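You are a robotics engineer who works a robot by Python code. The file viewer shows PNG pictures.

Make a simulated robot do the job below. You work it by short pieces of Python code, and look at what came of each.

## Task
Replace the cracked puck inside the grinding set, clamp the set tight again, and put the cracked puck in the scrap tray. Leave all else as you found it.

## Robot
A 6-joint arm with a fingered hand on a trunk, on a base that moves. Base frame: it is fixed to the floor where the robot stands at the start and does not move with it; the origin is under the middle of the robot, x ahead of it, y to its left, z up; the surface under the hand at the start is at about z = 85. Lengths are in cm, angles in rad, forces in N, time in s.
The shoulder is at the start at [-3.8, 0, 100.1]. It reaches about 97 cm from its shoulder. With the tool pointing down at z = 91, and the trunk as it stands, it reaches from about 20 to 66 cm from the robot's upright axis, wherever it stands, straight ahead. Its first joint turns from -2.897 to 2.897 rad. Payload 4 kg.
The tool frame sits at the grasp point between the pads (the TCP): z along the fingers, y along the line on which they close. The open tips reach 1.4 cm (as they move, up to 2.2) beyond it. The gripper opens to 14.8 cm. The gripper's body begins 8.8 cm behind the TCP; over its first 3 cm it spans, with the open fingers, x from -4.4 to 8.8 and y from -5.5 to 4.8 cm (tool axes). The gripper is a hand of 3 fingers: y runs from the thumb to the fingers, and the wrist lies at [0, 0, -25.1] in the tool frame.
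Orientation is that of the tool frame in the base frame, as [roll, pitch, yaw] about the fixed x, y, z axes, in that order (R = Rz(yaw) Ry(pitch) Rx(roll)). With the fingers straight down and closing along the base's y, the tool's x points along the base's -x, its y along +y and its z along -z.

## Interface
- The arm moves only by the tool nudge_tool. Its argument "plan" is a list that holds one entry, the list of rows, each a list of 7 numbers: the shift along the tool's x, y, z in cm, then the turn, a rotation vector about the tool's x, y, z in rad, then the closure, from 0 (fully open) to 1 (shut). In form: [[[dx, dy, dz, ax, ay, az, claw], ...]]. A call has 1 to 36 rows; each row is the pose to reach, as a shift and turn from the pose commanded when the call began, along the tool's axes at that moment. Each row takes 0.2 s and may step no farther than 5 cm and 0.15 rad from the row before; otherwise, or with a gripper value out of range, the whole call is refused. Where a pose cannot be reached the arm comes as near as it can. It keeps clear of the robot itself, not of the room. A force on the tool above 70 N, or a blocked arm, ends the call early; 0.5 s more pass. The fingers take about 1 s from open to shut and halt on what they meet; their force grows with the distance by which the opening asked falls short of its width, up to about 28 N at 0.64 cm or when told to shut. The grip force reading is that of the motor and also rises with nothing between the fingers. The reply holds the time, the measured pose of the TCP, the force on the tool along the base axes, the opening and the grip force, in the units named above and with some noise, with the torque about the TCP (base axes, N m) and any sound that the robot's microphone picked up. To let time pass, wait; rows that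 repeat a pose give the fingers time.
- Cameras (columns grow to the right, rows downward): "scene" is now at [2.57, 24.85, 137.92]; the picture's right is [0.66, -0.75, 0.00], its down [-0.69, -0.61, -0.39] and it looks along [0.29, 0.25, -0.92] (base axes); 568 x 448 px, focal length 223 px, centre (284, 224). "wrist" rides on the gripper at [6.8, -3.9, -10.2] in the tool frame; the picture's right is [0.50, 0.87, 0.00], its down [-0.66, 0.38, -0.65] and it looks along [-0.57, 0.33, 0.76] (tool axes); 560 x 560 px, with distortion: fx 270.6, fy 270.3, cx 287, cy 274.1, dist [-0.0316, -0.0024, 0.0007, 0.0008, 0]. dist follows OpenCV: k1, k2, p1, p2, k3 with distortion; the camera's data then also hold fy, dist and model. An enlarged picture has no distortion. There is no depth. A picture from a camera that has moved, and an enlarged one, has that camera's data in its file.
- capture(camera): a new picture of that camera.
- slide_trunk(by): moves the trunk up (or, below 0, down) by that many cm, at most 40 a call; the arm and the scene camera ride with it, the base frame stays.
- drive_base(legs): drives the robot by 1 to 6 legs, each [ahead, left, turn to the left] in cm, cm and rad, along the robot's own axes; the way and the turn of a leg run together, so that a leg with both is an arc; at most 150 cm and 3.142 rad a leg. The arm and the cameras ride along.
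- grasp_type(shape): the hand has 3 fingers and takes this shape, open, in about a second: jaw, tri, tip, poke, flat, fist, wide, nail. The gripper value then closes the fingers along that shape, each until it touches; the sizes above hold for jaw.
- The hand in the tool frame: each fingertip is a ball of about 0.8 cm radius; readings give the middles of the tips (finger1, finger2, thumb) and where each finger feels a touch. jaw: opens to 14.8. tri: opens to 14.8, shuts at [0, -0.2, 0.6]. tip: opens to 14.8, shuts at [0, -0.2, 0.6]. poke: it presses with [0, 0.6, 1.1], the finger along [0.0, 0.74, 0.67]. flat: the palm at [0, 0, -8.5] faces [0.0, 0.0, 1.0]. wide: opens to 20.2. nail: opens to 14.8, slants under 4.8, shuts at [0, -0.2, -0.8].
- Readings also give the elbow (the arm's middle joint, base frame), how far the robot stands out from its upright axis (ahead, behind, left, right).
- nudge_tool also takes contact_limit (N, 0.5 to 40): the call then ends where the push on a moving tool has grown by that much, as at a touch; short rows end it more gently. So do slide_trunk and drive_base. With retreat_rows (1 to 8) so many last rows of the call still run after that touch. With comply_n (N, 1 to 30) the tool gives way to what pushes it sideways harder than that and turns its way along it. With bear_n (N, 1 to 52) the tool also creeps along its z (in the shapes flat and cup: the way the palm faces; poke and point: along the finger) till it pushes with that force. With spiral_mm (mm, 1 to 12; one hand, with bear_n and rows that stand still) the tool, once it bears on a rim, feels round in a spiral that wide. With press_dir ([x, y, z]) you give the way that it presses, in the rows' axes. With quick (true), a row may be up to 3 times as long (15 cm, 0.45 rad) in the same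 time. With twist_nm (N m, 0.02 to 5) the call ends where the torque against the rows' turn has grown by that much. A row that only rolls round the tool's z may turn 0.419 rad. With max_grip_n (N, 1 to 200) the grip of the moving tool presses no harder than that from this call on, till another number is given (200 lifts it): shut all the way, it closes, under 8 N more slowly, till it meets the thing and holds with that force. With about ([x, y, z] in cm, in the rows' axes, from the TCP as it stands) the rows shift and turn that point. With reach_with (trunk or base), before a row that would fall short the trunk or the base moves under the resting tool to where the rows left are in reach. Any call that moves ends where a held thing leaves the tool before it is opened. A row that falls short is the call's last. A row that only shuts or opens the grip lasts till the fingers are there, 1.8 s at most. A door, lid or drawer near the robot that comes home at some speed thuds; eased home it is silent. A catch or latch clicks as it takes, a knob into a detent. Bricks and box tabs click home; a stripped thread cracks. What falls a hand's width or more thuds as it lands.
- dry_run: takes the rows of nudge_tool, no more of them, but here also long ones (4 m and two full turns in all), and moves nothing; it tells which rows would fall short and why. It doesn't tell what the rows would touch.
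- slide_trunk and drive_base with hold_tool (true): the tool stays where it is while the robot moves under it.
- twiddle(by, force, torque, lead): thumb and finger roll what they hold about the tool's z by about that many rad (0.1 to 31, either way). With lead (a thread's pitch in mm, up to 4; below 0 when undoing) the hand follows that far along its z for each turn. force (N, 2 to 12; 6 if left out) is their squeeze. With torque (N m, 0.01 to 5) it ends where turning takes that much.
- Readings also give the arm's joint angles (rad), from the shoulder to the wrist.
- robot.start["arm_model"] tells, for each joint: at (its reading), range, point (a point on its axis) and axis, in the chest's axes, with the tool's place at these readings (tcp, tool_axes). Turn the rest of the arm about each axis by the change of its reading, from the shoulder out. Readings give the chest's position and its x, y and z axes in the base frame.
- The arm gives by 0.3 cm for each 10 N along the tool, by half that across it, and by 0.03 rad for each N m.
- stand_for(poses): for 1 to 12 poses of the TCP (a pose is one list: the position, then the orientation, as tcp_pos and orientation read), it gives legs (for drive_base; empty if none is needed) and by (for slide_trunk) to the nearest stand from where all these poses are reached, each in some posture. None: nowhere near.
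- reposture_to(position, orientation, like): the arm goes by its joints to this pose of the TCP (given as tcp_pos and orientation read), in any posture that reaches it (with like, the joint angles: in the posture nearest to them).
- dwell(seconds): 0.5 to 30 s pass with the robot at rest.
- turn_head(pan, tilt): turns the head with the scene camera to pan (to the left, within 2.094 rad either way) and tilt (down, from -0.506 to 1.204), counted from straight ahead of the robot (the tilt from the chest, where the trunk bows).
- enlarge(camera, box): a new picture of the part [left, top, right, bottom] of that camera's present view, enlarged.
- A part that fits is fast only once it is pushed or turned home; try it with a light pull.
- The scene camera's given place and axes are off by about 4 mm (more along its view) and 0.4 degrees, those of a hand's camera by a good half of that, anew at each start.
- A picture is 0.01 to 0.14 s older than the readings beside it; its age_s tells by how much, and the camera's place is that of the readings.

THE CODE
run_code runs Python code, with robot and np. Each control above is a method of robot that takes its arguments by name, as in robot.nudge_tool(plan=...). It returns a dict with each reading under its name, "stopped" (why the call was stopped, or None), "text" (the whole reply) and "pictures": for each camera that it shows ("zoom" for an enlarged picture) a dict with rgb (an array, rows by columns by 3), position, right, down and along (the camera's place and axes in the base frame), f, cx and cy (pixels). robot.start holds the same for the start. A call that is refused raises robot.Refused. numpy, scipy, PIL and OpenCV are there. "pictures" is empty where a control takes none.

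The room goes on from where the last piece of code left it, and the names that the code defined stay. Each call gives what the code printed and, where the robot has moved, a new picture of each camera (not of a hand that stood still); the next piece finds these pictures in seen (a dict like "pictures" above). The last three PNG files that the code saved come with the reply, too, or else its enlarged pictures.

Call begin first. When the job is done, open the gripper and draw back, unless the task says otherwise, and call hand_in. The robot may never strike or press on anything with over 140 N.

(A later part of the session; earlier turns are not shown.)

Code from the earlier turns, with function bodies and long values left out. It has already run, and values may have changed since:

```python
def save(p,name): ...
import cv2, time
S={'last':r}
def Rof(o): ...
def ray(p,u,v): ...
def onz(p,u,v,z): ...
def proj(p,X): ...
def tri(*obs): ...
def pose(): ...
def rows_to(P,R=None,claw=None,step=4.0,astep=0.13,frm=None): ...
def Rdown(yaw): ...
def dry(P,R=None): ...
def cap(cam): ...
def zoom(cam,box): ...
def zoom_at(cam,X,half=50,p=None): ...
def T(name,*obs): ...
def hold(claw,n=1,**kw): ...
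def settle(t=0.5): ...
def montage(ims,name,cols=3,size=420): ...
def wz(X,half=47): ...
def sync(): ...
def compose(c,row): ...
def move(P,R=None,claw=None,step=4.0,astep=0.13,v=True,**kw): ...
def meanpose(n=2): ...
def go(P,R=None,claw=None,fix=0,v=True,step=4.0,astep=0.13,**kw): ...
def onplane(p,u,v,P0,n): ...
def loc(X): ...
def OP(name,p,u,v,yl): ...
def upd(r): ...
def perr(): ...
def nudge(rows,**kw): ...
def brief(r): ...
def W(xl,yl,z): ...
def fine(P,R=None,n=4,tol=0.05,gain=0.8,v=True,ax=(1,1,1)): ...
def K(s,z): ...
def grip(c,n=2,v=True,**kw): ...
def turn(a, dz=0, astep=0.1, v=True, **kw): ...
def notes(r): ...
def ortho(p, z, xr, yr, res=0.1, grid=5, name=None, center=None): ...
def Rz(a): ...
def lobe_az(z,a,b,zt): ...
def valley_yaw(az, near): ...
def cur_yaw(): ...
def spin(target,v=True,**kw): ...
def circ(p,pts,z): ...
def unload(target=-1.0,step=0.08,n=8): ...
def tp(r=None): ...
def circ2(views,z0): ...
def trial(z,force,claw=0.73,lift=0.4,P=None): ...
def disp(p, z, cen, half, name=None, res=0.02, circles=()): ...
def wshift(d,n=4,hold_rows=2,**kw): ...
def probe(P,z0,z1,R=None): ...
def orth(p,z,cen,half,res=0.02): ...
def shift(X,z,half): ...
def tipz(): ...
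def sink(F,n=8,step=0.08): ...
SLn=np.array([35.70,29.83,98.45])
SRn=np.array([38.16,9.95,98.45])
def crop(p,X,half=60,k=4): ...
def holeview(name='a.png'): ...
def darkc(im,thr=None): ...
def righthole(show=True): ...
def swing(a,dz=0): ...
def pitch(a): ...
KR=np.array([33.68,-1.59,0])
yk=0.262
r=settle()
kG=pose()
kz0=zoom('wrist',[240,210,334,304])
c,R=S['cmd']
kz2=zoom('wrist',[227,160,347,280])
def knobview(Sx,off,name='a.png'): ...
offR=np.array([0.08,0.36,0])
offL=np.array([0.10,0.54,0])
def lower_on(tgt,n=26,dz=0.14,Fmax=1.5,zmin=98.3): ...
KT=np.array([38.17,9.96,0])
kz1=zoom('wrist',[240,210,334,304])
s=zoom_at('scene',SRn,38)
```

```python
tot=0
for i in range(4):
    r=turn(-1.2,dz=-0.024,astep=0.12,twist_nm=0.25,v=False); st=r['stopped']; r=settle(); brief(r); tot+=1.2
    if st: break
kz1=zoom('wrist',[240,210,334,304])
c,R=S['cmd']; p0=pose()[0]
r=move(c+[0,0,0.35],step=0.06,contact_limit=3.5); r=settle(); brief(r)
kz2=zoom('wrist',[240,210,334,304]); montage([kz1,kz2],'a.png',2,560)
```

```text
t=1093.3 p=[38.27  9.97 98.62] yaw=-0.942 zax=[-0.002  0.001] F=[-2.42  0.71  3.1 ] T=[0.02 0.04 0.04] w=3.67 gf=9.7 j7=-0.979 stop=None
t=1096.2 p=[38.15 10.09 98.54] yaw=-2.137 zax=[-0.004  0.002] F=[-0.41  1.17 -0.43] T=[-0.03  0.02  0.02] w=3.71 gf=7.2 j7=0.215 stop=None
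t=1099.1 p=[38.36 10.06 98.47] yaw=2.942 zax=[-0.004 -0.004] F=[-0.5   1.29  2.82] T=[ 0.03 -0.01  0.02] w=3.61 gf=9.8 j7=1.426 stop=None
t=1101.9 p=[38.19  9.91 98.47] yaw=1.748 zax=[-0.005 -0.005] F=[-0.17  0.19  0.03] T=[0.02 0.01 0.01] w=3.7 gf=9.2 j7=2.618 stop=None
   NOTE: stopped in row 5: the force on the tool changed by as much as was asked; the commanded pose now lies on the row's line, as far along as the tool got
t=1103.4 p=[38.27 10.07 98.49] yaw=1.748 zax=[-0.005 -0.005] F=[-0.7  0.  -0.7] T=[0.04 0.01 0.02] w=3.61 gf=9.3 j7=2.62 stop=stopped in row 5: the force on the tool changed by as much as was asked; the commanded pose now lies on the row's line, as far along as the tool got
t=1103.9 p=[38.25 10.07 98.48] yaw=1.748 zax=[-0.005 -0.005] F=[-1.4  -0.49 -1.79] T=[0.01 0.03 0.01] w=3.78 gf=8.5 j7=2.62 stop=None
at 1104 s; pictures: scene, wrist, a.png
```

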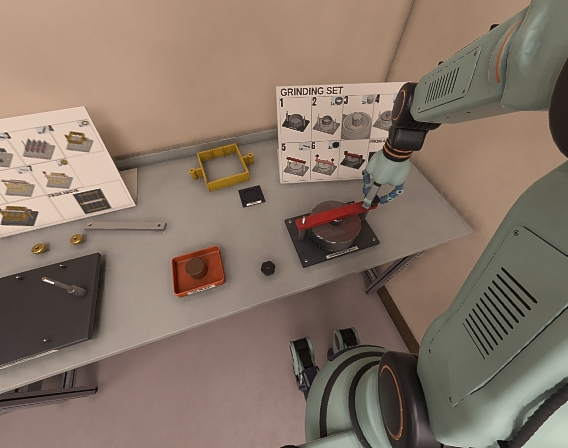

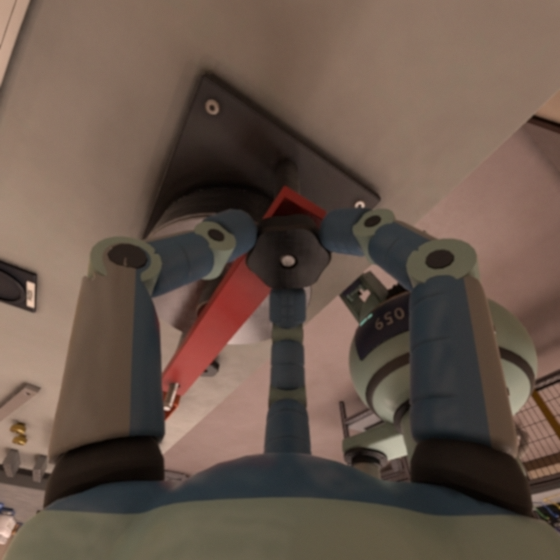

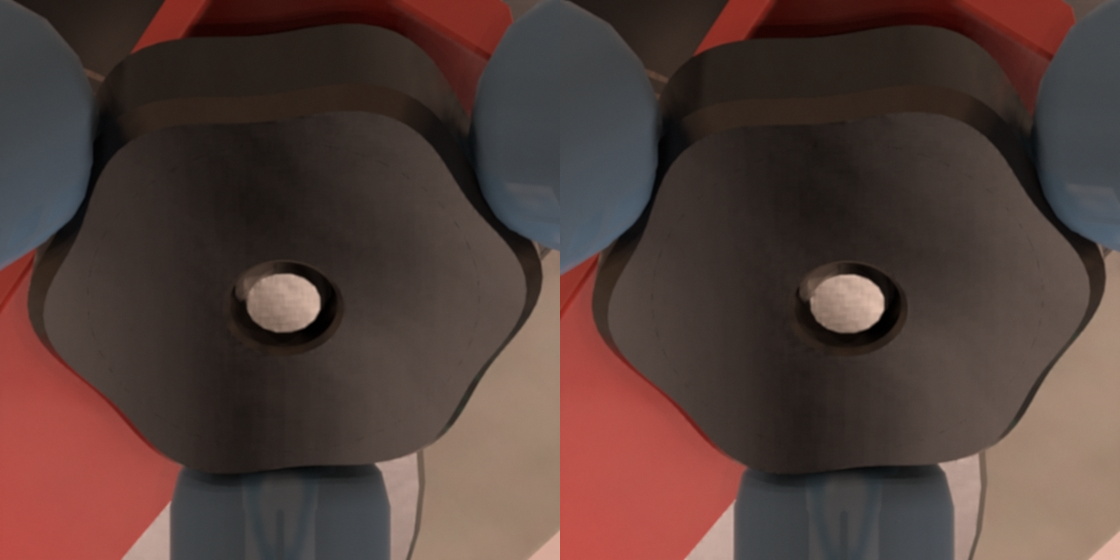

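```python
def regrip(tgt,z,back,force=10):
    grip(0.62,2,v=False)
    y=cur_yaw()+back
    turn(back,astep=0.35,v=False); settle()
    fine(K(tgt,z),Rdown(y),n=3,tol=0.06,v=False)
    grip(0.70,2,v=False); grip(1.0,4,max_grip_n=force,v=False); r=settle(); brief(r)
def drive(a,tw=0.2,seg=1.05,astep=0.12):
    done=0
    while done<a-1e-3:
        d=min(seg,a-done); y0=cur_yaw()
        r=turn(-d,dz=-0.02*d,astep=astep,twist_nm=tw,v=False); st=r['stopped']; r=settle(); brief(r)
        done+=d if not st else y0-cur_yaw()
        if st: return done,True
        F=np.array(r['mean force'])
        if np.abs(F).max()>3:
            c,R=S['cmd']; move(c+np.clip(F*0.015,-0.08,0.08),v=False)
    return done,False
KT=np.array([38.2,9.99,0]); TOTR=4.75
for k in range(2):
    regrip(KT,98.63-0.02*TOTR,5.236+0.04)
    d,st=drive(5.236); TOTR+=d; print('total',TOTR,st)
    if st: break
kz2=zoom('wrist',[240,210,334,304]); save(kz2,'a.png')
```

```text
t=1113.9 p=[38.15 10.   98.4 ] yaw=0.744 zax=[0.005 0.004] F=[ 0.33 -0.56 -0.13] T=[-0.03 -0.04 -0.04] w=3.6 gf=10.4 j7=-2.669 stop=None
t=1116.6 p=[38.23 10.04 98.52] yaw=-0.307 zax=[ 0.004 -0.005] F=[-0.44  0.78  0.22] T=[ 0.02 -0.03  0.07] w=3.58 gf=9.8 j7=-1.611 stop=None
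t=1119.2 p=[38.24 10.04 98.5 ] yaw=-1.361 zax=[-0.001 -0.002] F=[ 0.22 -0.44  0.12] T=[0.   0.   0.03] w=3.59 gf=10.2 j7=-0.56 stop=None
t=1122.4 p=[38.2   9.87 98.37] yaw=-2.409 zax=[ 0.002 -0.003] F=[-2.03  0.51  0.15] T=[0.03 0.03 0.  ] w=3.53 gf=9.9 j7=0.485 stop=None
t=1125.0 p=[38.25  9.84 98.43] yaw=2.824 zax=[-0.002 -0.001] F=[-0.94 -0.19 -0.11] T=[0.02 0.01 0.01] w=3.54 gf=9.9 j7=1.534 stop=None
t=1127.6 p=[38.24  9.88 98.41] yaw=1.788 zax=[-0.004 -0.001] F=[-3.2   0.65 -0.28] T=[0.   0.03 0.06] w=3.54 gf=9.9 j7=2.573 stop=None
total 9.986 False
t=1137.5 p=[38.16 10.03 98.42] yaw=0.777 zax=[-0.003  0.002] F=[-0.41  0.13 -0.24] T=[-0.01  0.04 -0.06] w=3.67 gf=7.6 j7=-2.7 stop=None
t=1140.3 p=[38.18 10.02 98.4 ] yaw=-0.267 zax=[-0.003  0.   ] F=[-2.03 -1.05  0.11] T=[-0.01  0.03  0.02] w=3.6 gf=8.2 j7=-1.655 stop=None
t=1143.1 p=[38.18 10.04 98.4 ] yaw=-1.314 zax=[-0.005  0.003] F=[-1.51 -1.09 -0.21] T=[0.   0.05 0.03] w=3.63 gf=7.2 j7=-0.607 stop=None
t=1145.9 p=[38.2  10.   98.39] yaw=-2.371 zax=[-0.005 -0.   ] F=[-2.44  0.01  0.13] T=[-0.01  0.    0.04] w=3.6 gf=9.8 j7=0.452 stop=None
t=1148.7 p=[38.24 10.03 98.34] yaw=2.871 zax=[-0.004 -0.   ] F=[-1.4  -2.01 -0.27] T=[-0.01  0.    0.  ] w=3.6 gf=10.1 j7=1.497 stop=None
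t=1151.4 p=[38.21 10.   98.3 ] yaw=1.835 zax=[-0.005  0.004] F=[ 0.01 -1.13  0.06] T=[0.01 0.02 0.05] w=3.7 gf=6.4 j7=2.525 stop=None
total 15.222000000000001 False
at 1151 s; pictures: scene, wrist, a.png
```

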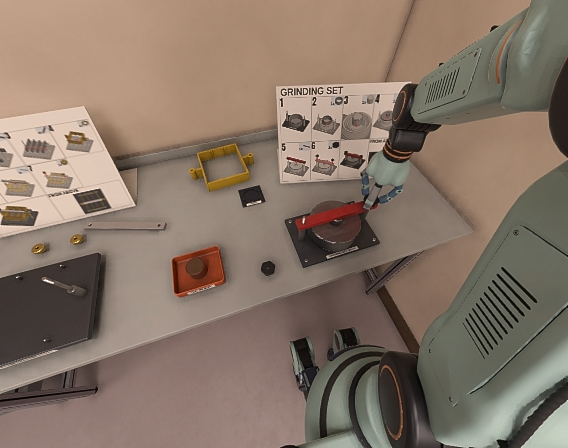

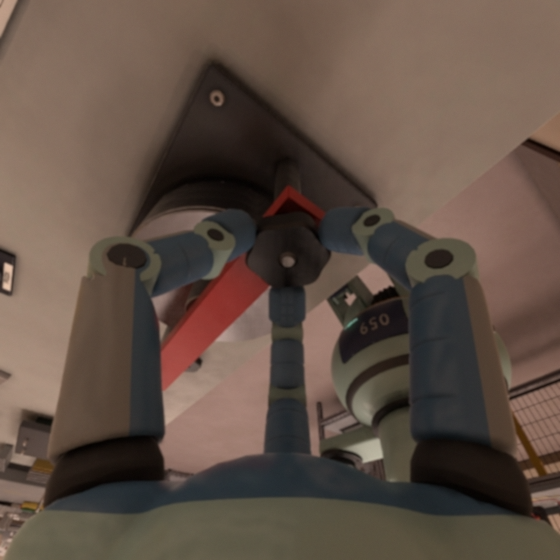

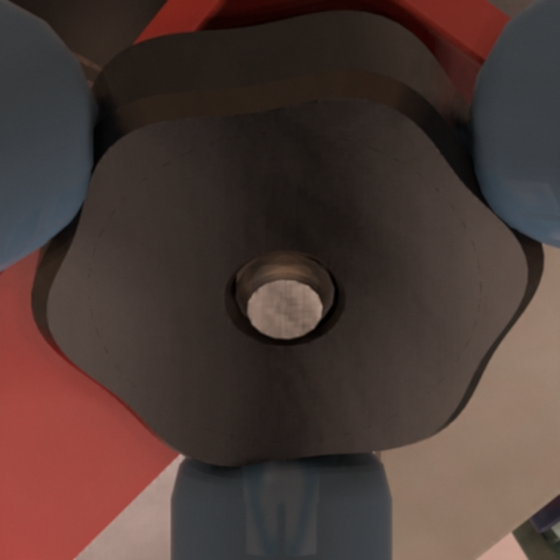

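```python
VYR=1.945
grip(0.6,2,v=False); c,R=S['cmd']; go(K(c,103.5),step=1.5)
turn(2.6,astep=0.35,v=False)
KL=np.array([28.46,41.0,0])
go(K(KL,103.5),Rdown(-1.6),claw=0.55); S['cmd']=meanpose(1)
go(K(KL,92.5),Rdown(-1.65)); kl0=wz(K(KL,87.3),55)
go(K(KL,92.5),Rdown(1.4)); kl1=wz(K(KL,87.3),55)
montage([np.clip(disp(k,87.45,KL,3,res=0.01,circles=[(KL[0],KL[1],0.45),(KL[0],KL[1],1.9)]).astype(float)*1.8,0,255) for k in (kl0,kl1)],'a.png',2,600)
```

```text
t=1154.4 p=[ 37.95   9.97 103.49] yaw=1.833 zax=[-0.003  0.004] F=[0.35 0.17 0.53] T=[-0.01 -0.01 -0.01] w=6.03 gf=0.0 j7=2.527 stop=None
t=1159.2 p=[ 28.79  41.02 103.57] yaw=-1.604 zax=[0.008 0.005] F=[ 0.07 -0.13  0.06] T=[-0.01 -0.01 -0.03] w=6.74 gf=0.0 j7=0.67 stop=None
t=1161.2 p=[28.08 40.77 92.8 ] yaw=-1.645 zax=[-0.004  0.005] F=[-0.44  0.27  0.23] T=[-0.03 -0.02  0.03] w=6.74 gf=0.1 j7=0.73 stop=None
t=1166.8 p=[28.03 40.87 92.74] yaw=1.404 zax=[-0.003 -0.001] F=[ 0.29 -0.04 -0.09] T=[ 0.   -0.03 -0.02] w=6.74 gf=0.0 j7=-2.313 stop=None
at 1167 s; pictures: scene, wrist, a.png
```

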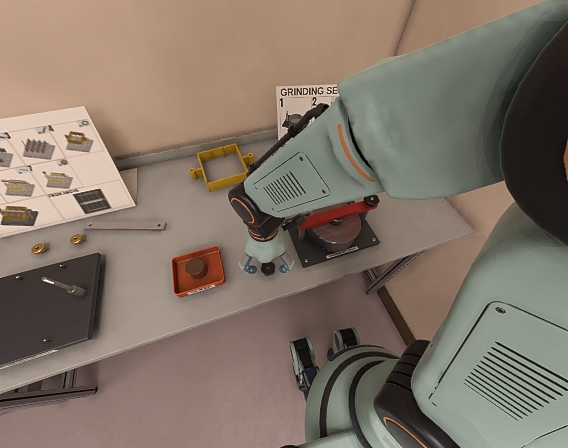

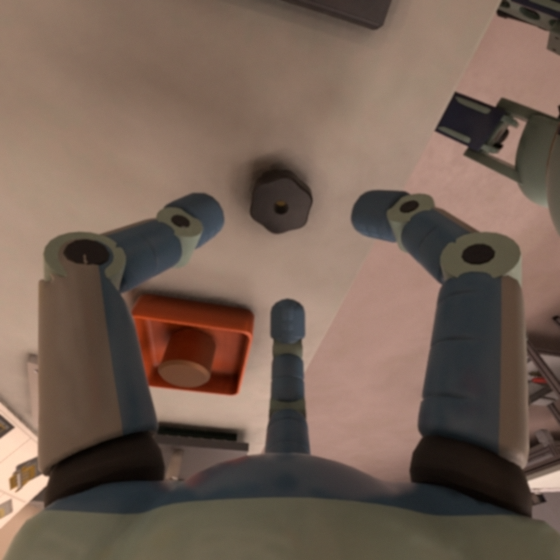

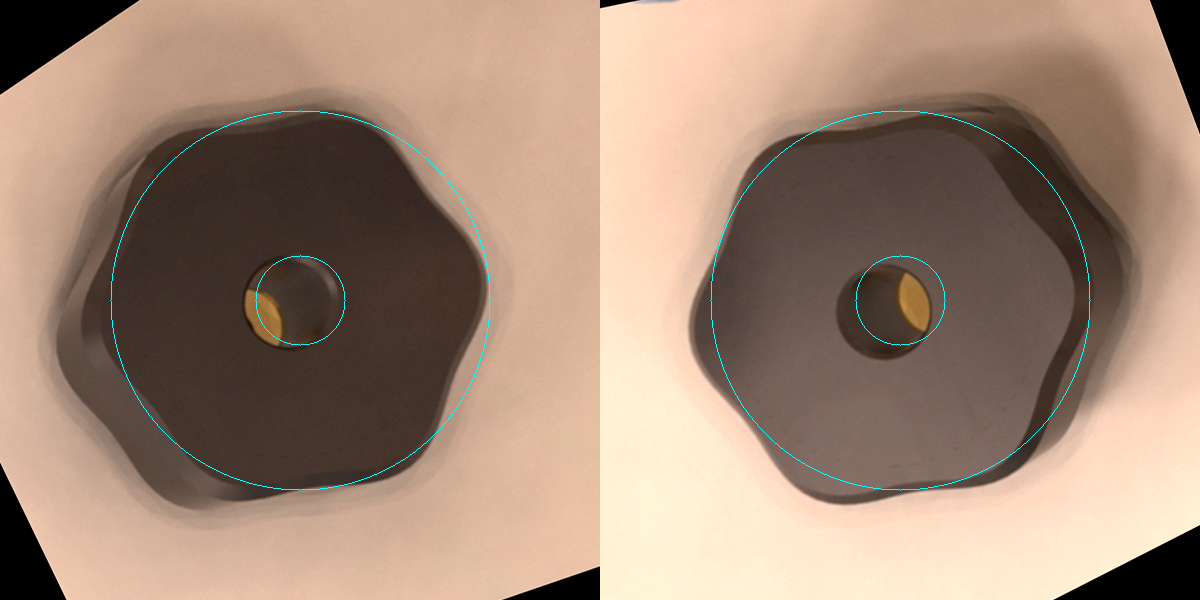

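```python
KL=np.array([28.39,41.13,0]); yk=0.64
S['cmd']=meanpose(1)
go(K(KL,91),Rdown(yk),claw=0.6)
go(K(KL,88.5),Rdown(yk),step=1.0,contact_limit=4); fine(K(KL,87.2),Rdown(yk),n=5)
grip(0.70,2,v=False); grip(1.0,5,max_grip_n=10,v=False); r=settle(); brief(r); tp(); print(r['fingertips']); kG=pose()
kz0=zoom('wrist',[240,210,334,304])
c,R=S['cmd']; go(c+[0,0,1.5],step=0.4); go(K(KL,103),step=2)
Rk=Rz(0.62)@kG[1]
go(K(SLn,103),Rk,step=1.5); go(K(SLn,101.6),step=0.5); fine(K(SLn,101.4),Rk,n=4)
kz1=zoom('wrist',[240,210,334,304]); kz2=zoom('wrist',[227,160,347,280]); s=zoom_at('scene',SLn,38)
montage([kz0,kz1,kz2,crop(s,SLn+[0,0,1],80,3)[0]],'b.png',2,500); knobview(SLn,offL)
```

```text
t=1169.3 p=[28.45 41.2  90.93] yaw=0.638 zax=[-0.006  0.003] F=[ 0.34 -0.18  0.07] T=[ 0.   -0.01  0.02] w=6.0 gf=0.1 j7=-1.541 stop=None
t=1171.2 p=[28.43 41.15 88.36] yaw=0.638 zax=[-0.006  0.004] F=[ 0.36 -0.14 -0.05] T=[-0.01  0.01  0.  ] w=6.0 gf=0.1 j7=-1.529 stop=None
t=1174.1 p=[28.5  41.12 86.91] yaw=0.646 zax=[ 0.004 -0.008] F=[-0.6 -1.  -0.3] T=[0.   0.   0.02] w=6.0 gf=0.1 j7=-1.494 stop=None
t=1178.0 p=[28.5 41.1 86.9] yaw=0.646 zax=[ 0.004 -0.008] F=[-0.43 -0.01 -0.25] T=[0.03 0.03 0.  ] w=3.88 gf=9.8 j7=-1.494 stop=None
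   tips r,z: (2.36,0.49) (2.56,0.50) (2.60,0.58)  touch r,z: (2.01,0.56) (2.06,0.47) (2.19,0.46)
[[2.06, 1.16, 0.49], [-2.17, 1.35, 0.5], [-0.08, -2.6, 0.58]]
t=1179.6 p=[28.4  41.1  88.62] yaw=0.646 zax=[ 0.003 -0.006] F=[ 0.19  0.33 -0.42] T=[-0.03 -0.01  0.01] w=3.88 gf=10.1 j7=-1.508 stop=None
t=1182.1 p=[ 28.4   41.09 102.74] yaw=0.646 zax=[ 0.003 -0.006] F=[ 0.13 -0.09 -0.52] T=[-0.02  0.06  0.04] w=3.92 gf=10.0 j7=-1.564 stop=None
t=1184.8 p=[ 35.74  29.87 102.84] yaw=1.262 zax=[ 0.008 -0.007] F=[-0.08 -0.1  -0.46] T=[0.03 0.01 0.04] w=3.93 gf=10.3 j7=-2.595 stop=None
t=1186.3 p=[ 35.72  29.69 101.39] yaw=1.262 zax=[ 0.008 -0.007] F=[-0.03  0.13 -0.4 ] T=[-0.02  0.    0.02] w=3.93 gf=9.8 j7=-2.595 stop=None
t=1188.6 p=[ 35.76  29.97 101.4 ] yaw=1.265 zax=[ 0.007 -0.005] F=[ 0.9  0.2 -0.5] T=[0.02 0.02 0.04] w=3.88 gf=9.9 j7=-2.595 stop=None
at 1189 s; pictures: scene, wrist, b.png, a.png
```

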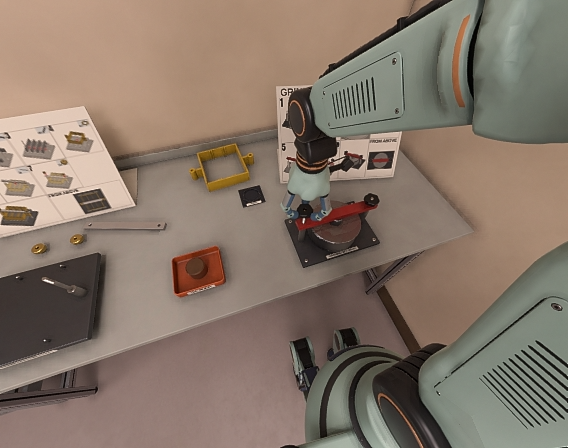

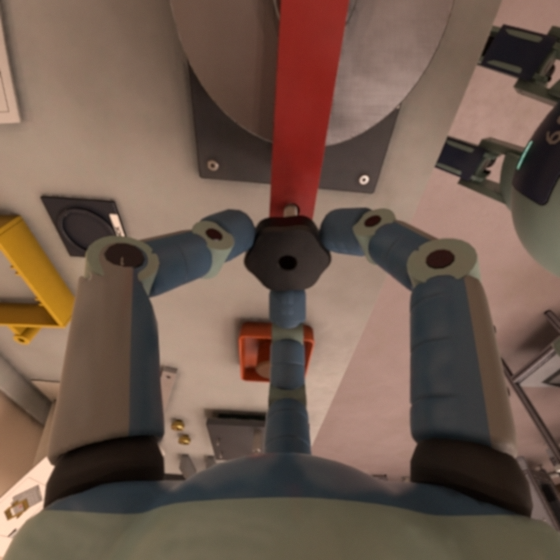

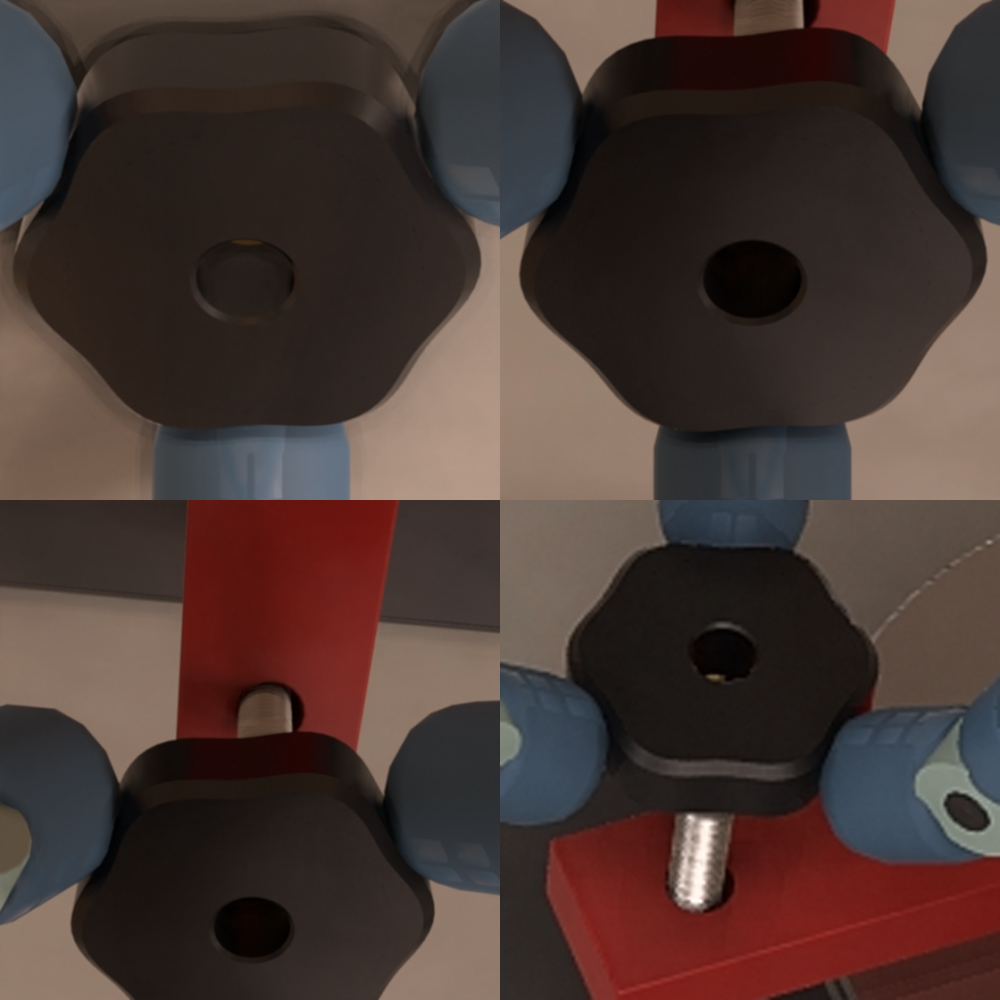

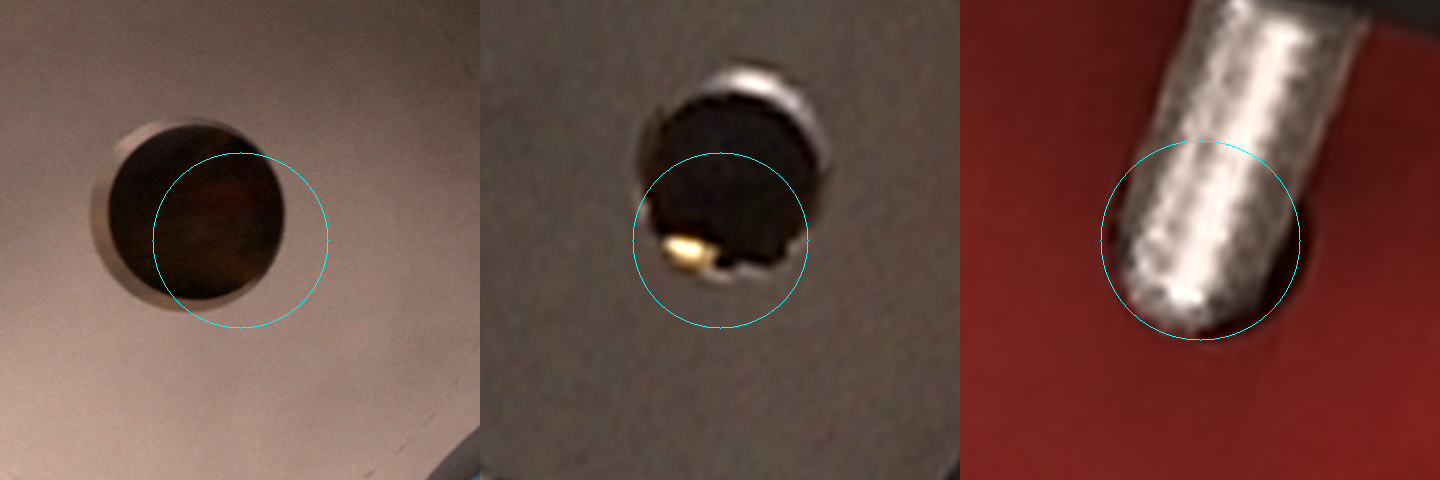

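```python
KTL=np.array([35.61,29.92,0])
fine(K(KTL,100.8),Rk,n=4,ax=(1,1,0.6))
settle(); lower_on(KTL,zmin=97.9)
kz1=zoom('wrist',[240,210,334,304]); s=zoom_at('scene',SLn,38)
montage([kz1,crop(s,SLn,80,3)[0]],'a.png',2,560)
```

```text
t=1190.6 p=[ 35.59  29.9  100.92] yaw=1.265 zax=[ 0.007 -0.005] F=[ 0.1 -0.8 -0.1] T=[0.02 0.01 0.  ] w=3.83 gf=9.7 j7=-2.592 stop=None
t=1192.1 p=[ 35.48  29.96 100.7 ] yaw=1.265 zax=[ 0.007 -0.005] F=[-0.41  0.29 -0.54] T=[-0.03 -0.01  0.02] w=3.84 gf=10.2 j7=-2.59 stop=None
t=1193.2 p=[ 35.51  29.83 100.58] yaw=1.265 zax=[ 0.007 -0.005] F=[-0.09 -0.09 -0.45] T=[ 0.01 -0.01 -0.01] w=3.86 gf=10.0 j7=-2.59 stop=None
t=1194.3 p=[ 35.63  29.85 100.45] yaw=1.265 zax=[ 0.007 -0.005] F=[-0.07 -0.16 -0.55] T=[0.   0.   0.02] w=3.86 gf=10.6 j7=-2.592 stop=None
t=1195.4 p=[ 35.68  30.05 100.29] yaw=1.265 zax=[ 0.007 -0.005] F=[-0.22 -0.03 -0.19] T=[-0.01  0.02 -0.02] w=3.86 gf=9.6 j7=-2.588 stop=None
t=1196.4 p=[ 35.64  29.91 100.23] yaw=1.265 zax=[ 0.007 -0.005] F=[-0.14 -0.12 -0.67] T=[-0.01  0.02 -0.01] w=3.86 gf=9.8 j7=-2.592 stop=None
t=1197.2 p=[35.66 29.77 99.94] yaw=1.265 zax=[ 0.007 -0.005] F=[-0.28  0.23 -0.19] T=[ 0.03  0.01 -0.02] w=3.86 gf=10.1 j7=-2.592 stop=None
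t=1198.2 p=[35.74 29.85 99.69] yaw=1.265 zax=[ 0.007 -0.005] F=[ 0.13 -0.1  -0.33] T=[0.   0.01 0.01] w=3.86 gf=9.8 j7=-2.592 stop=None
t=1199.2 p=[35.4  29.98 99.8 ] yaw=1.265 zax=[ 0.009 -0.006] F=[ 1.05 -0.31 -0.26] T=[ 0.   -0.01  0.  ] w=3.84 gf=9.9 j7=-2.59 stop=None
t=1200.0 p=[35.66 29.94 99.59] yaw=1.265 zax=[ 0.007 -0.005] F=[0.37 0.12 0.2 ] T=[0.02 0.   0.  ] w=3.84 gf=10.5 j7=-2.592 stop=None
t=1201.1 p=[35.49 29.77 99.46] yaw=1.265 zax=[ 0.01  -0.004] F=[2.55 1.69 0.87] T=[ 0.04 -0.02 -0.01] w=3.78 gf=10.4 j7=-2.594 stop=None
t=1202.1 p=[35.67 29.79 99.35] yaw=1.265 zax=[ 0.007 -0.005] F=[ 0.27  0.41 -0.23] T=[0.01 0.04 0.04] w=3.78 gf=10.0 j7=-2.592 stop=None
t=1203.1 p=[35.6  29.97 99.29] yaw=1.265 zax=[ 0.007 -0.005] F=[ 0.26 -0.26 -0.39] T=[ 0.04 -0.01  0.01] w=3.86 gf=9.7 j7=-2.59 stop=None
t=1204.0 p=[35.62 29.83 99.2 ] yaw=1.265 zax=[ 0.007 -0.005] F=[ 0.   -0.15 -0.16] T=[0.01 0.02 0.  ] w=3.81 gf=10.2 j7=-2.59 stop=None
t=1205.2 p=[35.49 29.92 98.74] yaw=1.265 zax=[ 0.007 -0.005] F=[ 0.02  0.29 -0.48] T=[-0.01 -0.02 -0.01] w=3.86 gf=10.0 j7=-2.59 stop=None
t=1206.1 p=[35.54 29.86 98.75] yaw=1.265 zax=[ 0.007 -0.005] F=[ 0.03  0.27 -0.47] T=[ 0.02 -0.03 -0.02] w=3.86 gf=10.2 j7=-2.588 stop=None
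t=1207.2 p=[35.67 30.07 98.7 ] yaw=1.265 zax=[ 0.007 -0.005] F=[-0.11 -1.31 -0.21] T=[-0.02 -0.01  0.01] w=3.85 gf=10.4 j7=-2.587 stop=None
t=1208.3 p=[35.72 29.92 98.43] yaw=1.265 zax=[ 0.007 -0.005] F=[ 0.39 -0.96 -0.51] T=[-0.02 -0.03  0.02] w=3.85 gf=9.9 j7=-2.587 stop=None
t=1209.2 p=[35.69 29.88 98.37] yaw=1.265 zax=[ 0.007 -0.005] F=[ 0.26 -1.22  2.04] T=[-0.01 -0.03  0.  ] w=3.82 gf=9.4 j7=-2.588 stop=None
at 1209 s; pictures: scene, wrist, a.png
```

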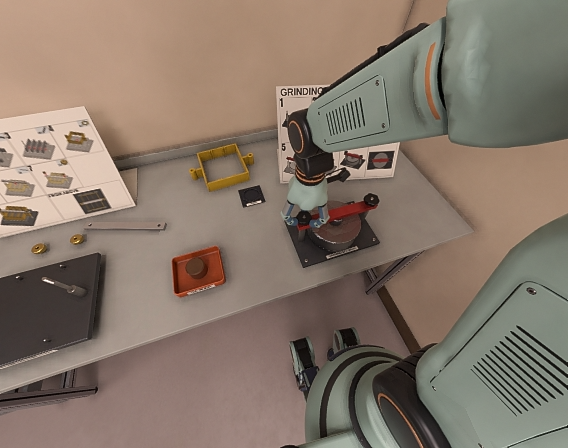

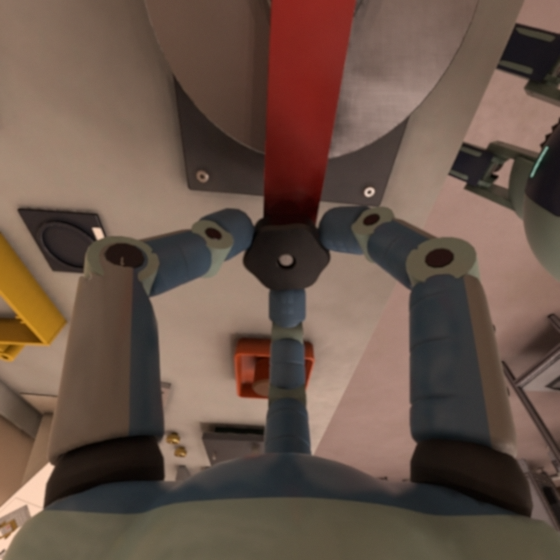

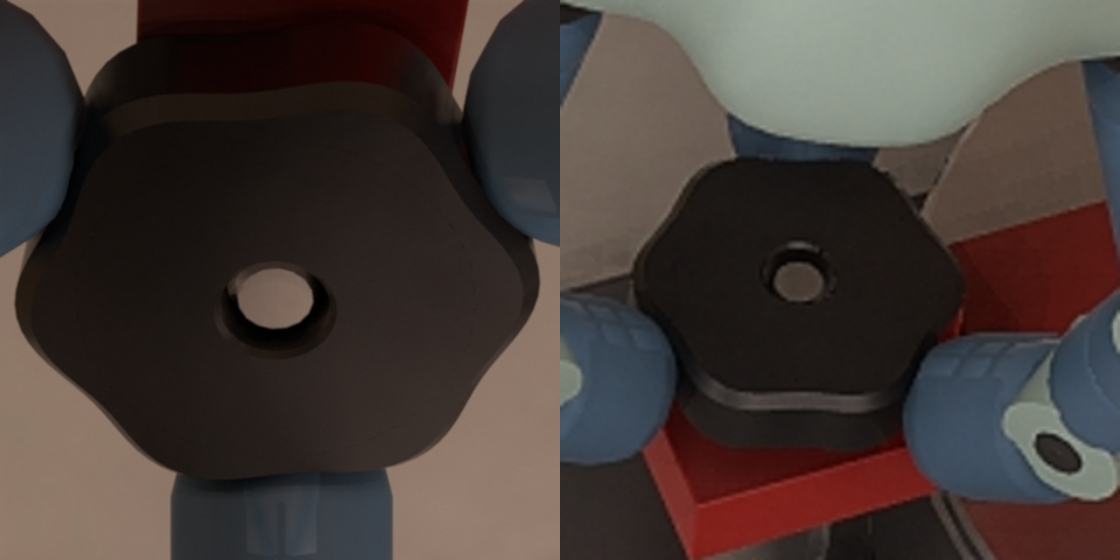

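```python
TOTL=0
for i in range(4):
    r=turn(-1.309,dz=-0.027,astep=0.12,twist_nm=0.25,v=False); st=r['stopped']; r=settle(); brief(r); TOTL+=1.309
    if st: break
kz1=zoom('wrist',[240,210,334,304])
c,R=S['cmd']
r=move(c+[0,0,0.4],step=0.06,contact_limit=3.5); r=settle(); brief(r)
kz2=zoom('wrist',[240,210,334,304]); montage([kz1,kz2],'a.png',2,560)
```

```text
t=1212.3 p=[35.73 30.   98.3 ] yaw=-0.045 zax=[ 0.01  -0.006] F=[-0.09 -2.91 -0.26] T=[ 0.   -0.03  0.03] w=3.82 gf=10.1 j7=-1.279 stop=None
t=1215.3 p=[35.71 29.98 98.26] yaw=-1.358 zax=[ 0.009 -0.   ] F=[-0.52 -3.19  2.09] T=[-0.01  0.03  0.03] w=3.9 gf=10.0 j7=0.026 stop=None
t=1218.4 p=[35.65 29.93 98.22] yaw=-2.660 zax=[ 0.009 -0.004] F=[ 0.03 -0.89  0.7 ] T=[ 0.   -0.01  0.04] w=3.81 gf=9.8 j7=1.328 stop=None
t=1221.4 p=[35.68 29.95 98.22] yaw=2.312 zax=[ 0.009 -0.006] F=[ 0.1  -0.61 -0.57] T=[0.01 0.03 0.04] w=3.7 gf=10.1 j7=2.644 stop=None
   NOTE: stopped in row 4: the force on the tool changed by as much as was asked; the commanded pose now lies on the row's line, as far along as the tool got
t=1222.8 p=[35.69 29.94 98.25] yaw=2.312 zax=[ 0.007 -0.004] F=[-1.3 -0.1 -2.3] T=[-0.01  0.04  0.04] w=3.69 gf=10.0 j7=2.642 stop=stopped in row 4: the force on the tool changed by as much as was asked; the commanded pose now lies on the row's line, as far along as the tool got
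t=1223.3 p=[35.69 29.94 98.25] yaw=2.312 zax=[ 0.007 -0.004] F=[-0.26 -0.45 -1.83] T=[0.02 0.03 0.06] w=3.69 gf=9.5 j7=2.642 stop=None
at 1223 s; pictures: scene, wrist, a.png
```

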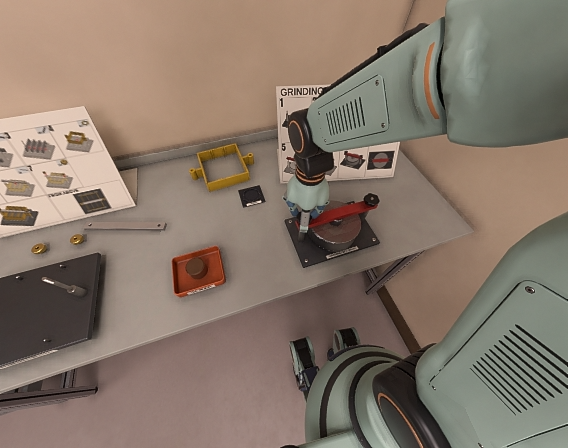

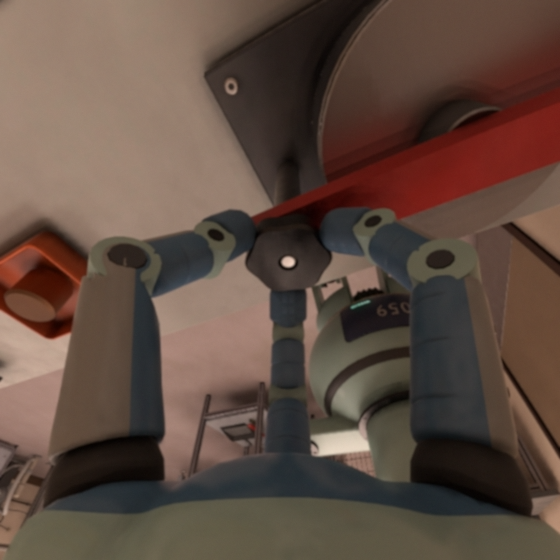

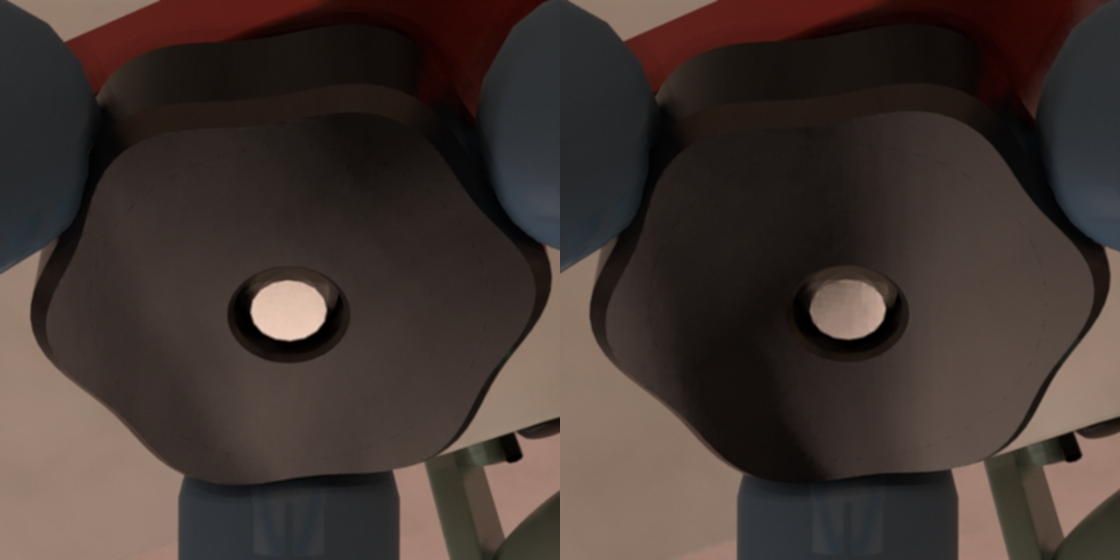

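```python
KTL=np.array([35.69,29.88,0])
for k in range(4):
    regrip(KTL,max(98.62-0.02*TOTL,98.18),5.236+0.09)
    d,st=drive(5.33,tw=0.12,seg=1.07); TOTL+=d-0.09; print('total',TOTL,st)
    if st: break
kz2=zoom('wrist',[240,210,334,304]); save(kz2,'a.png')
```

```text
t=1233.4 p=[35.73 29.74 98.5 ] yaw=1.350 zax=[-0.004 -0.003] F=[ 0.68 -0.45 -0.07] T=[-0.02  0.   -0.08] w=3.45 gf=10.1 j7=-2.691 stop=None
t=1236.7 p=[35.59 29.88 98.51] yaw=0.283 zax=[-0.003 -0.005] F=[-2.23  0.56 -2.05] T=[0.   0.03 0.01] w=3.43 gf=9.3 j7=-1.621 stop=None
t=1239.4 p=[35.54 29.93 98.47] yaw=-0.784 zax=[-0.004  0.   ] F=[-0.76  0.93  0.09] T=[-0.01  0.    0.05] w=3.45 gf=10.4 j7=-0.56 stop=None
t=1242.0 p=[35.74 29.78 98.5 ] yaw=-1.860 zax=[-0.001 -0.002] F=[ 0.13  2.84 -0.01] T=[0.01 0.03 0.04] w=3.43 gf=10.5 j7=0.52 stop=None
t=1244.7 p=[35.76 29.78 98.48] yaw=-2.927 zax=[-0.002 -0.003] F=[ 2.44 -0.89 -0.3 ] T=[0.   0.02 0.06] w=3.49 gf=10.1 j7=1.588 stop=None
t=1247.4 p=[35.75 29.93 98.42] yaw=2.309 zax=[0.001 0.002] F=[ 2.18 -0.3  -0.27] T=[ 0.   -0.02  0.05] w=3.48 gf=10.2 j7=2.627 stop=None
total 10.475999999999999 False
t=1257.9 p=[35.7  29.77 98.35] yaw=1.344 zax=[ 0.004 -0.001] F=[-0.15 -0.23 -0.32] T=[-0.03 -0.05  0.  ] w=3.64 gf=6.9 j7=-2.69 stop=None
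t=1260.6 p=[35.7  29.89 98.37] yaw=0.281 zax=[ 0.003 -0.005] F=[-0.66 -0.27 -0.18] T=[0.04 0.02 0.01] w=3.66 gf=8.9 j7=-1.616 stop=None
t=1263.3 p=[35.71 29.94 98.33] yaw=-0.795 zax=[-0.001 -0.003] F=[-0.32 -0.1  -0.33] T=[0.05 0.01 0.04] w=3.68 gf=7.2 j7=-0.545 stop=None
t=1266.0 p=[35.72 29.84 98.21] yaw=-1.860 zax=[ 0.002 -0.002] F=[ 0.24  0.57 -0.04] T=[0.03 0.01 0.04] w=3.78 gf=6.3 j7=0.524 stop=None
t=1268.6 p=[35.77 29.79 98.22] yaw=-2.929 zax=[ 0.004 -0.002] F=[-0.53  0.81  0.44] T=[-0.01  0.    0.03] w=3.59 gf=6.5 j7=1.587 stop=None
t=1272.1 p=[35.77 29.85 98.33] yaw=2.306 zax=[-0.001  0.002] F=[ 0.14 -0.12 -0.02] T=[-0.01  0.02  0.  ] w=3.58 gf=7.1 j7=2.635 stop=None
total 15.716 False
t=1282.7 p=[35.69 29.83 98.38] yaw=1.347 zax=[0.003 0.   ] F=[ 1.22 -0.32 -0.3 ] T=[ 0.05 -0.03  0.02] w=3.62 gf=10.4 j7=-2.684 stop=None
t=1285.9 p=[35.59 29.8  98.25] yaw=0.280 zax=[ 0.001 -0.   ] F=[ 2.35  1.33 -0.34] T=[ 0.   -0.03  0.05] w=3.62 gf=10.2 j7=-1.621 stop=None
t=1288.6 p=[35.6  29.84 98.33] yaw=-0.794 zax=[-0.    -0.005] F=[ 2.57 -0.32  0.09] T=[-0.01 -0.05  0.05] w=3.5 gf=10.2 j7=-0.539 stop=None
t=1291.3 p=[35.63 29.85 98.31] yaw=-1.861 zax=[-0.002 -0.001] F=[-0.31  0.36 -0.34] T=[ 0.03 -0.01  0.04] w=3.5 gf=9.8 j7=0.517 stop=None
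   NOTE: stopped in row 9: the torque grew by the amount asked; the commanded pose is now the measured one
t=1294.3 p=[35.72 29.9  98.27] yaw=-2.923 zax=[-0.001 -0.001] F=[ 0.15 -0.27  0.08] T=[-0.01 -0.01  0.2 ] w=3.57 gf=10.1 j7=1.581 stop=None
total 19.894671303400763 True
at 1294 s; pictures: scene, wrist, a.png
```

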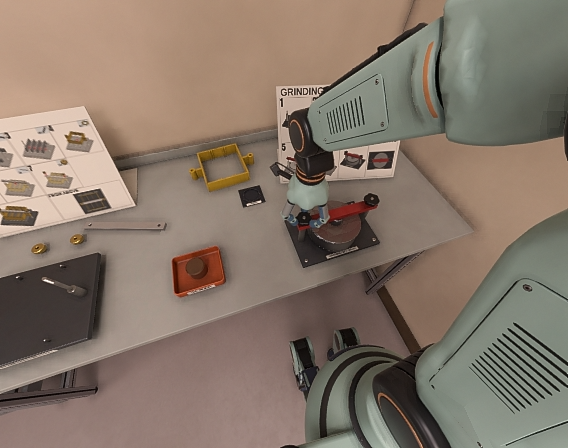

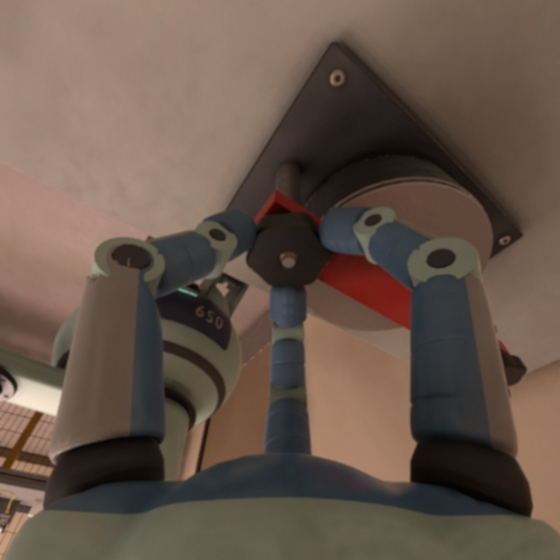

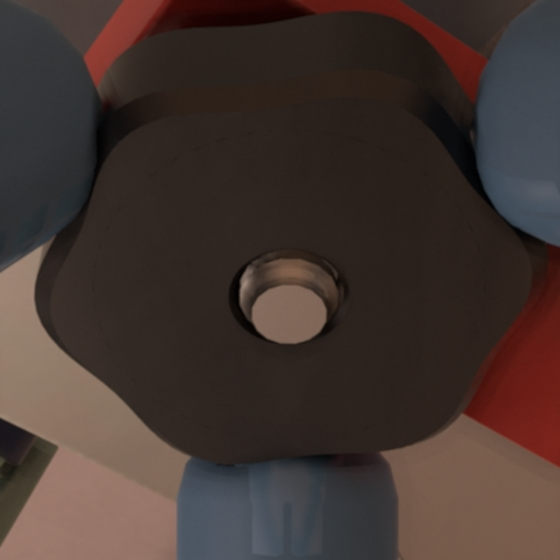

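```python
def knob_rot(z=None):
    # orientation of the knob's lobes from the silhouette of its top face, as the valley yaw (mod 60 deg)
    pass
VYL=-2.923+0.1
turn(0.05,astep=0.05,v=False); grip(0.6,2,v=False); c,R=S['cmd']; go(K(c,102.5),step=1.5)
y=VYR-2*1.047-0*1.047   # valley yaw for the right knob
y=y+1.047 if y<0.2 else y
print(y)
turn(1.8,astep=0.35,v=False)
go(K(KT,102.5),Rdown(y)); S['cmd']=meanpose(1)
go(K(KT,98.5),Rdown(y),step=1.0,contact_limit=4); fine(K(KT,98.3),Rdown(y),n=4,tol=0.06)
a=zoom('wrist',[240,210,334,304])
grip(0.70,2,v=False); grip(1.0,4,max_grip_n=10,v=False); r=settle(); brief(r)
d,st=drive(5.33,tw=0.12,seg=1.07); TOTR+=d-0.09; print('total',TOTR,st)
kz2=zoom('wrist',[240,210,334,304]); montage([a,kz2],'a.png',2,560)
```

```text
t=1298.5 p=[ 35.59  30.01 102.3 ] yaw=-2.881 zax=[-0.     0.001] F=[ 0.19 -0.32 -0.25] T=[ 0.01  0.02 -0.03] w=5.99 gf=0.1 j7=1.539 stop=None
0.8980000000000001
t=1304.3 p=[ 38.03   9.83 102.39] yaw=0.895 zax=[0.    0.003] F=[ 0.08  0.23 -0.21] T=[-0.02  0.02  0.  ] w=5.99 gf=0.1 j7=-2.824 stop=None
t=1307.2 p=[38.29 10.2  98.41] yaw=0.900 zax=[0.005 0.002] F=[ 0.41 -0.09  0.23] T=[ 0.   -0.01  0.01] w=5.99 gf=0.0 j7=-2.824 stop=None
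t=1309.1 p=[38.11 10.02 98.31] yaw=0.901 zax=[-0.006 -0.004] F=[0.1 0.5 0.4] T=[-0.02 -0.01  0.  ] w=5.99 gf=0.1 j7=-2.815 stop=None
t=1312.2 p=[38.12 10.11 98.29] yaw=0.899 zax=[-0.005 -0.005] F=[-0.66  0.02  0.05] T=[-0.04  0.   -0.06] w=3.73 gf=9.9 j7=-2.815 stop=None
t=1314.9 p=[38.11 10.09 98.3 ] yaw=-0.172 zax=[-0.006 -0.001] F=[0.24 3.63 0.31] T=[0.04 0.   0.05] w=3.64 gf=9.9 j7=-1.751 stop=None
t=1318.0 p=[38.2   9.98 98.23] yaw=-1.240 zax=[-0.005  0.   ] F=[-2.09  1.37 -0.24] T=[0.02 0.   0.05] w=3.64 gf=9.9 j7=-0.682 stop=None
t=1320.7 p=[38.17 10.02 98.18] yaw=-2.308 zax=[-0.002 -0.002] F=[0.94 0.34 0.19] T=[ 0.04  0.01 -0.01] w=3.62 gf=10.1 j7=0.391 stop=None
t=1323.3 p=[38.31  9.98 98.24] yaw=2.905 zax=[-0.001 -0.001] F=[-0.7   0.13  0.1 ] T=[-0.02  0.01  0.07] w=3.54 gf=10.0 j7=1.457 stop=None
   NOTE: stopped in row 7: the torque grew by the amount asked; the commanded pose is now the measured one
t=1325.9 p=[38.28  9.98 98.22] yaw=2.155 zax=[-0.002 -0.005] F=[ 0.11 -1.05 -0.28] T=[-0.05 -0.02  0.14] w=3.56 gf=10.2 j7=2.211 stop=None
total 20.156736559074254 True
at 1326 s; pictures: scene, wrist, a.png
```

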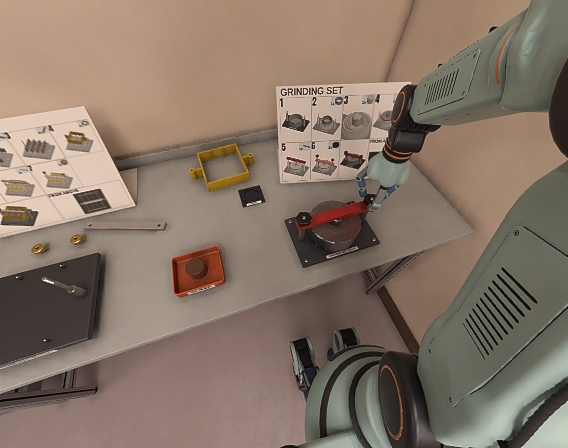

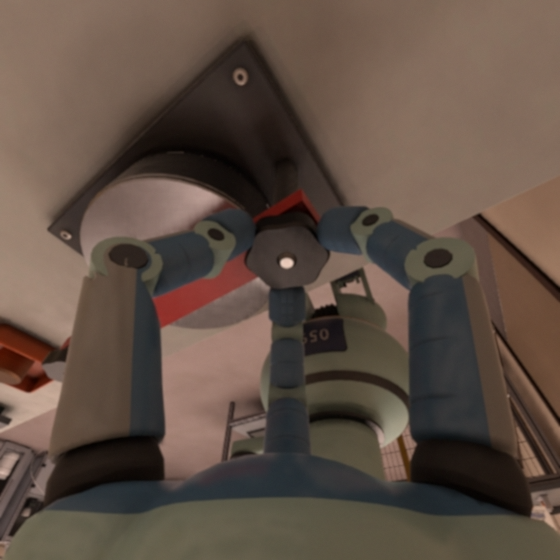

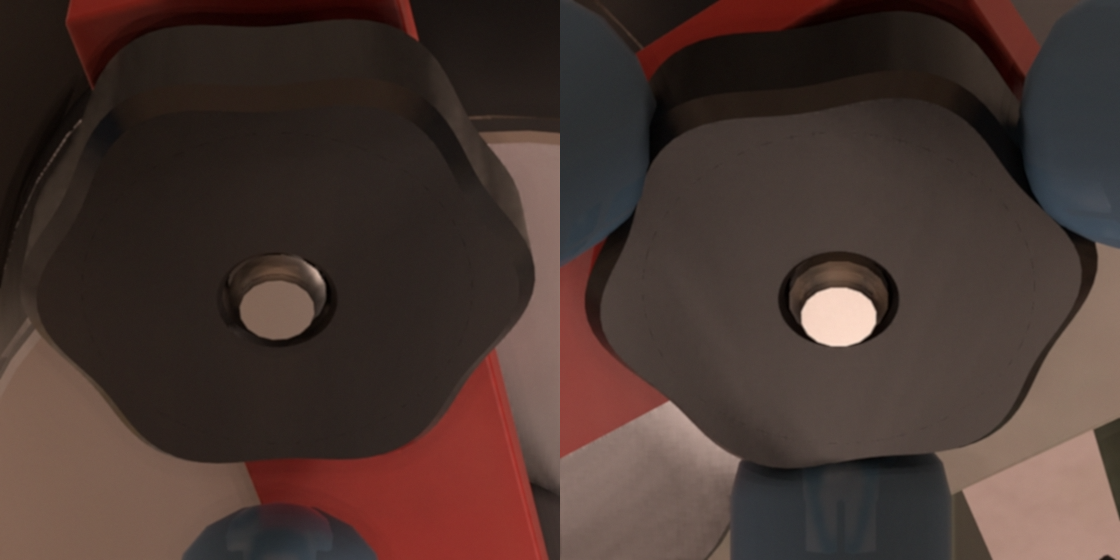

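```python
from scipy.ndimage import map_coordinates, gaussian_filter
def knob_angle(Sx,z=None):
    z=z or zoom('wrist',[230,200,344,314])
    im=disp(z,98.42,Sx,2.6,res=0.01); g=gaussian_filter(np.log(cv2.cvtColor(im,cv2.COLOR_RGB2GRAY).astype(float)+8),1.5)
    gm=np.minimum(np.hypot(*np.gradient(g)),0.02)
    th=np.linspace(0,2*np.pi,180,endpoint=False); best=(0,)
    for dx in np.arange(-0.3,0.31,0.03):
      for dy in np.arange(-0.3,0.31,0.03):
        for r0 in (1.78,1.82):
          ph=np.radians(np.arange(0,60,1.5))[:,None]
          rr=r0+0.095*np.cos(6*(th-ph))
          sc=map_coordinates(gm,[260-(dx+rr*np.cos(th))*100,260-(dy+rr*np.sin(th))*100],order=1).mean(1)
          if sc.max()>best[0]: best=(sc.max(),dx,dy,r0,float(ph[sc.argmax(),0]))
    _,dx,dy,r0,ph=best; rr=r0+0.095*np.cos(6*(th-ph))
    im=np.clip(im.astype(float)*2,0,255).astype(np.uint8)
    for a,b in zip(260-(dy+rr*np.sin(th))*100,260-(dx+rr*np.cos(th))*100): cv2.circle(im,(int(a),int(b)),1,(0,255,255),-1)
    return np.degrees(ph),im
def tighten(Sx,Tmax,step=0.04,n=14):
    ims=[]
    for i in range(n):
        turn(-step,dz=0,astep=step,v=False); r=settle()
        Tz=np.mean([r['wrist_torque'][2],settle()['wrist_torque'][2]])
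        ang,im=knob_angle(Sx); ims.append(im)
        print(f"yaw {np.degrees(cur_yaw()):.1f} knob {ang:.1f} Tz {Tz:.2f} F {S['last']['mean force']} w {r['grip_width']} gf {r['grip_force']}")
        if Tz>Tmax: break
    return ims
grip(1.0,4,max_grip_n=200,v=False); r=settle(); brief(r)
ang,im0=knob_angle(SRn); print(ang)
ims=tighten(SRn,0.4,n=10)
montage([im0,ims[len(ims)//2],ims[-1]],'a.png',3,520)
```

```text
t=1327.3 p=[38.19  9.92 98.1 ] yaw=2.155 zax=[-0.004 -0.004] F=[ 1.68 -0.95  0.41] T=[-0.06  0.01  0.15] w=3.6 gf=28.1 j7=2.213 stop=None
12.000000000000002
yaw -238.8 knob 12.0 Tz 0.23 F [1.76, -2.89, 0.08] w 3.6 gf 28.1
yaw -241.1 knob 10.5 Tz 0.25 F [0.69, -3.24, -0.05] w 3.57 gf 28.2
yaw -243.4 knob 6.0 Tz 0.26 F [2.16, -4.39, -0.31] w 3.57 gf 28.3
yaw -245.7 knob 1.5 Tz 0.24 F [1.97, -3.27, -0.23] w 3.57 gf 28.4
yaw -248.0 knob 1.5 Tz 0.25 F [2.31, -1.43, 0.07] w 3.57 gf 28.0
yaw -250.3 knob 0.0 Tz 0.29 F [1.26, -3.01, -0.09] w 3.57 gf 27.6
yaw -252.6 knob 58.5 Tz 0.30 F [0.36, -0.81, 0.02] w 3.57 gf 28.3
yaw -254.9 knob 57.0 Tz 0.27 F [2.39, -0.75, 0.09] w 3.6 gf 27.6
yaw -257.2 knob 54.0 Tz 0.29 F [-0.1, -0.54, 0.15] w 3.61 gf 28.2
yaw -259.5 knob 51.0 Tz 0.30 F [-0.32, -0.4, -0.41] w 3.61 gf 28.1
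at 1343 s; pictures: scene, wrist, a.png
```

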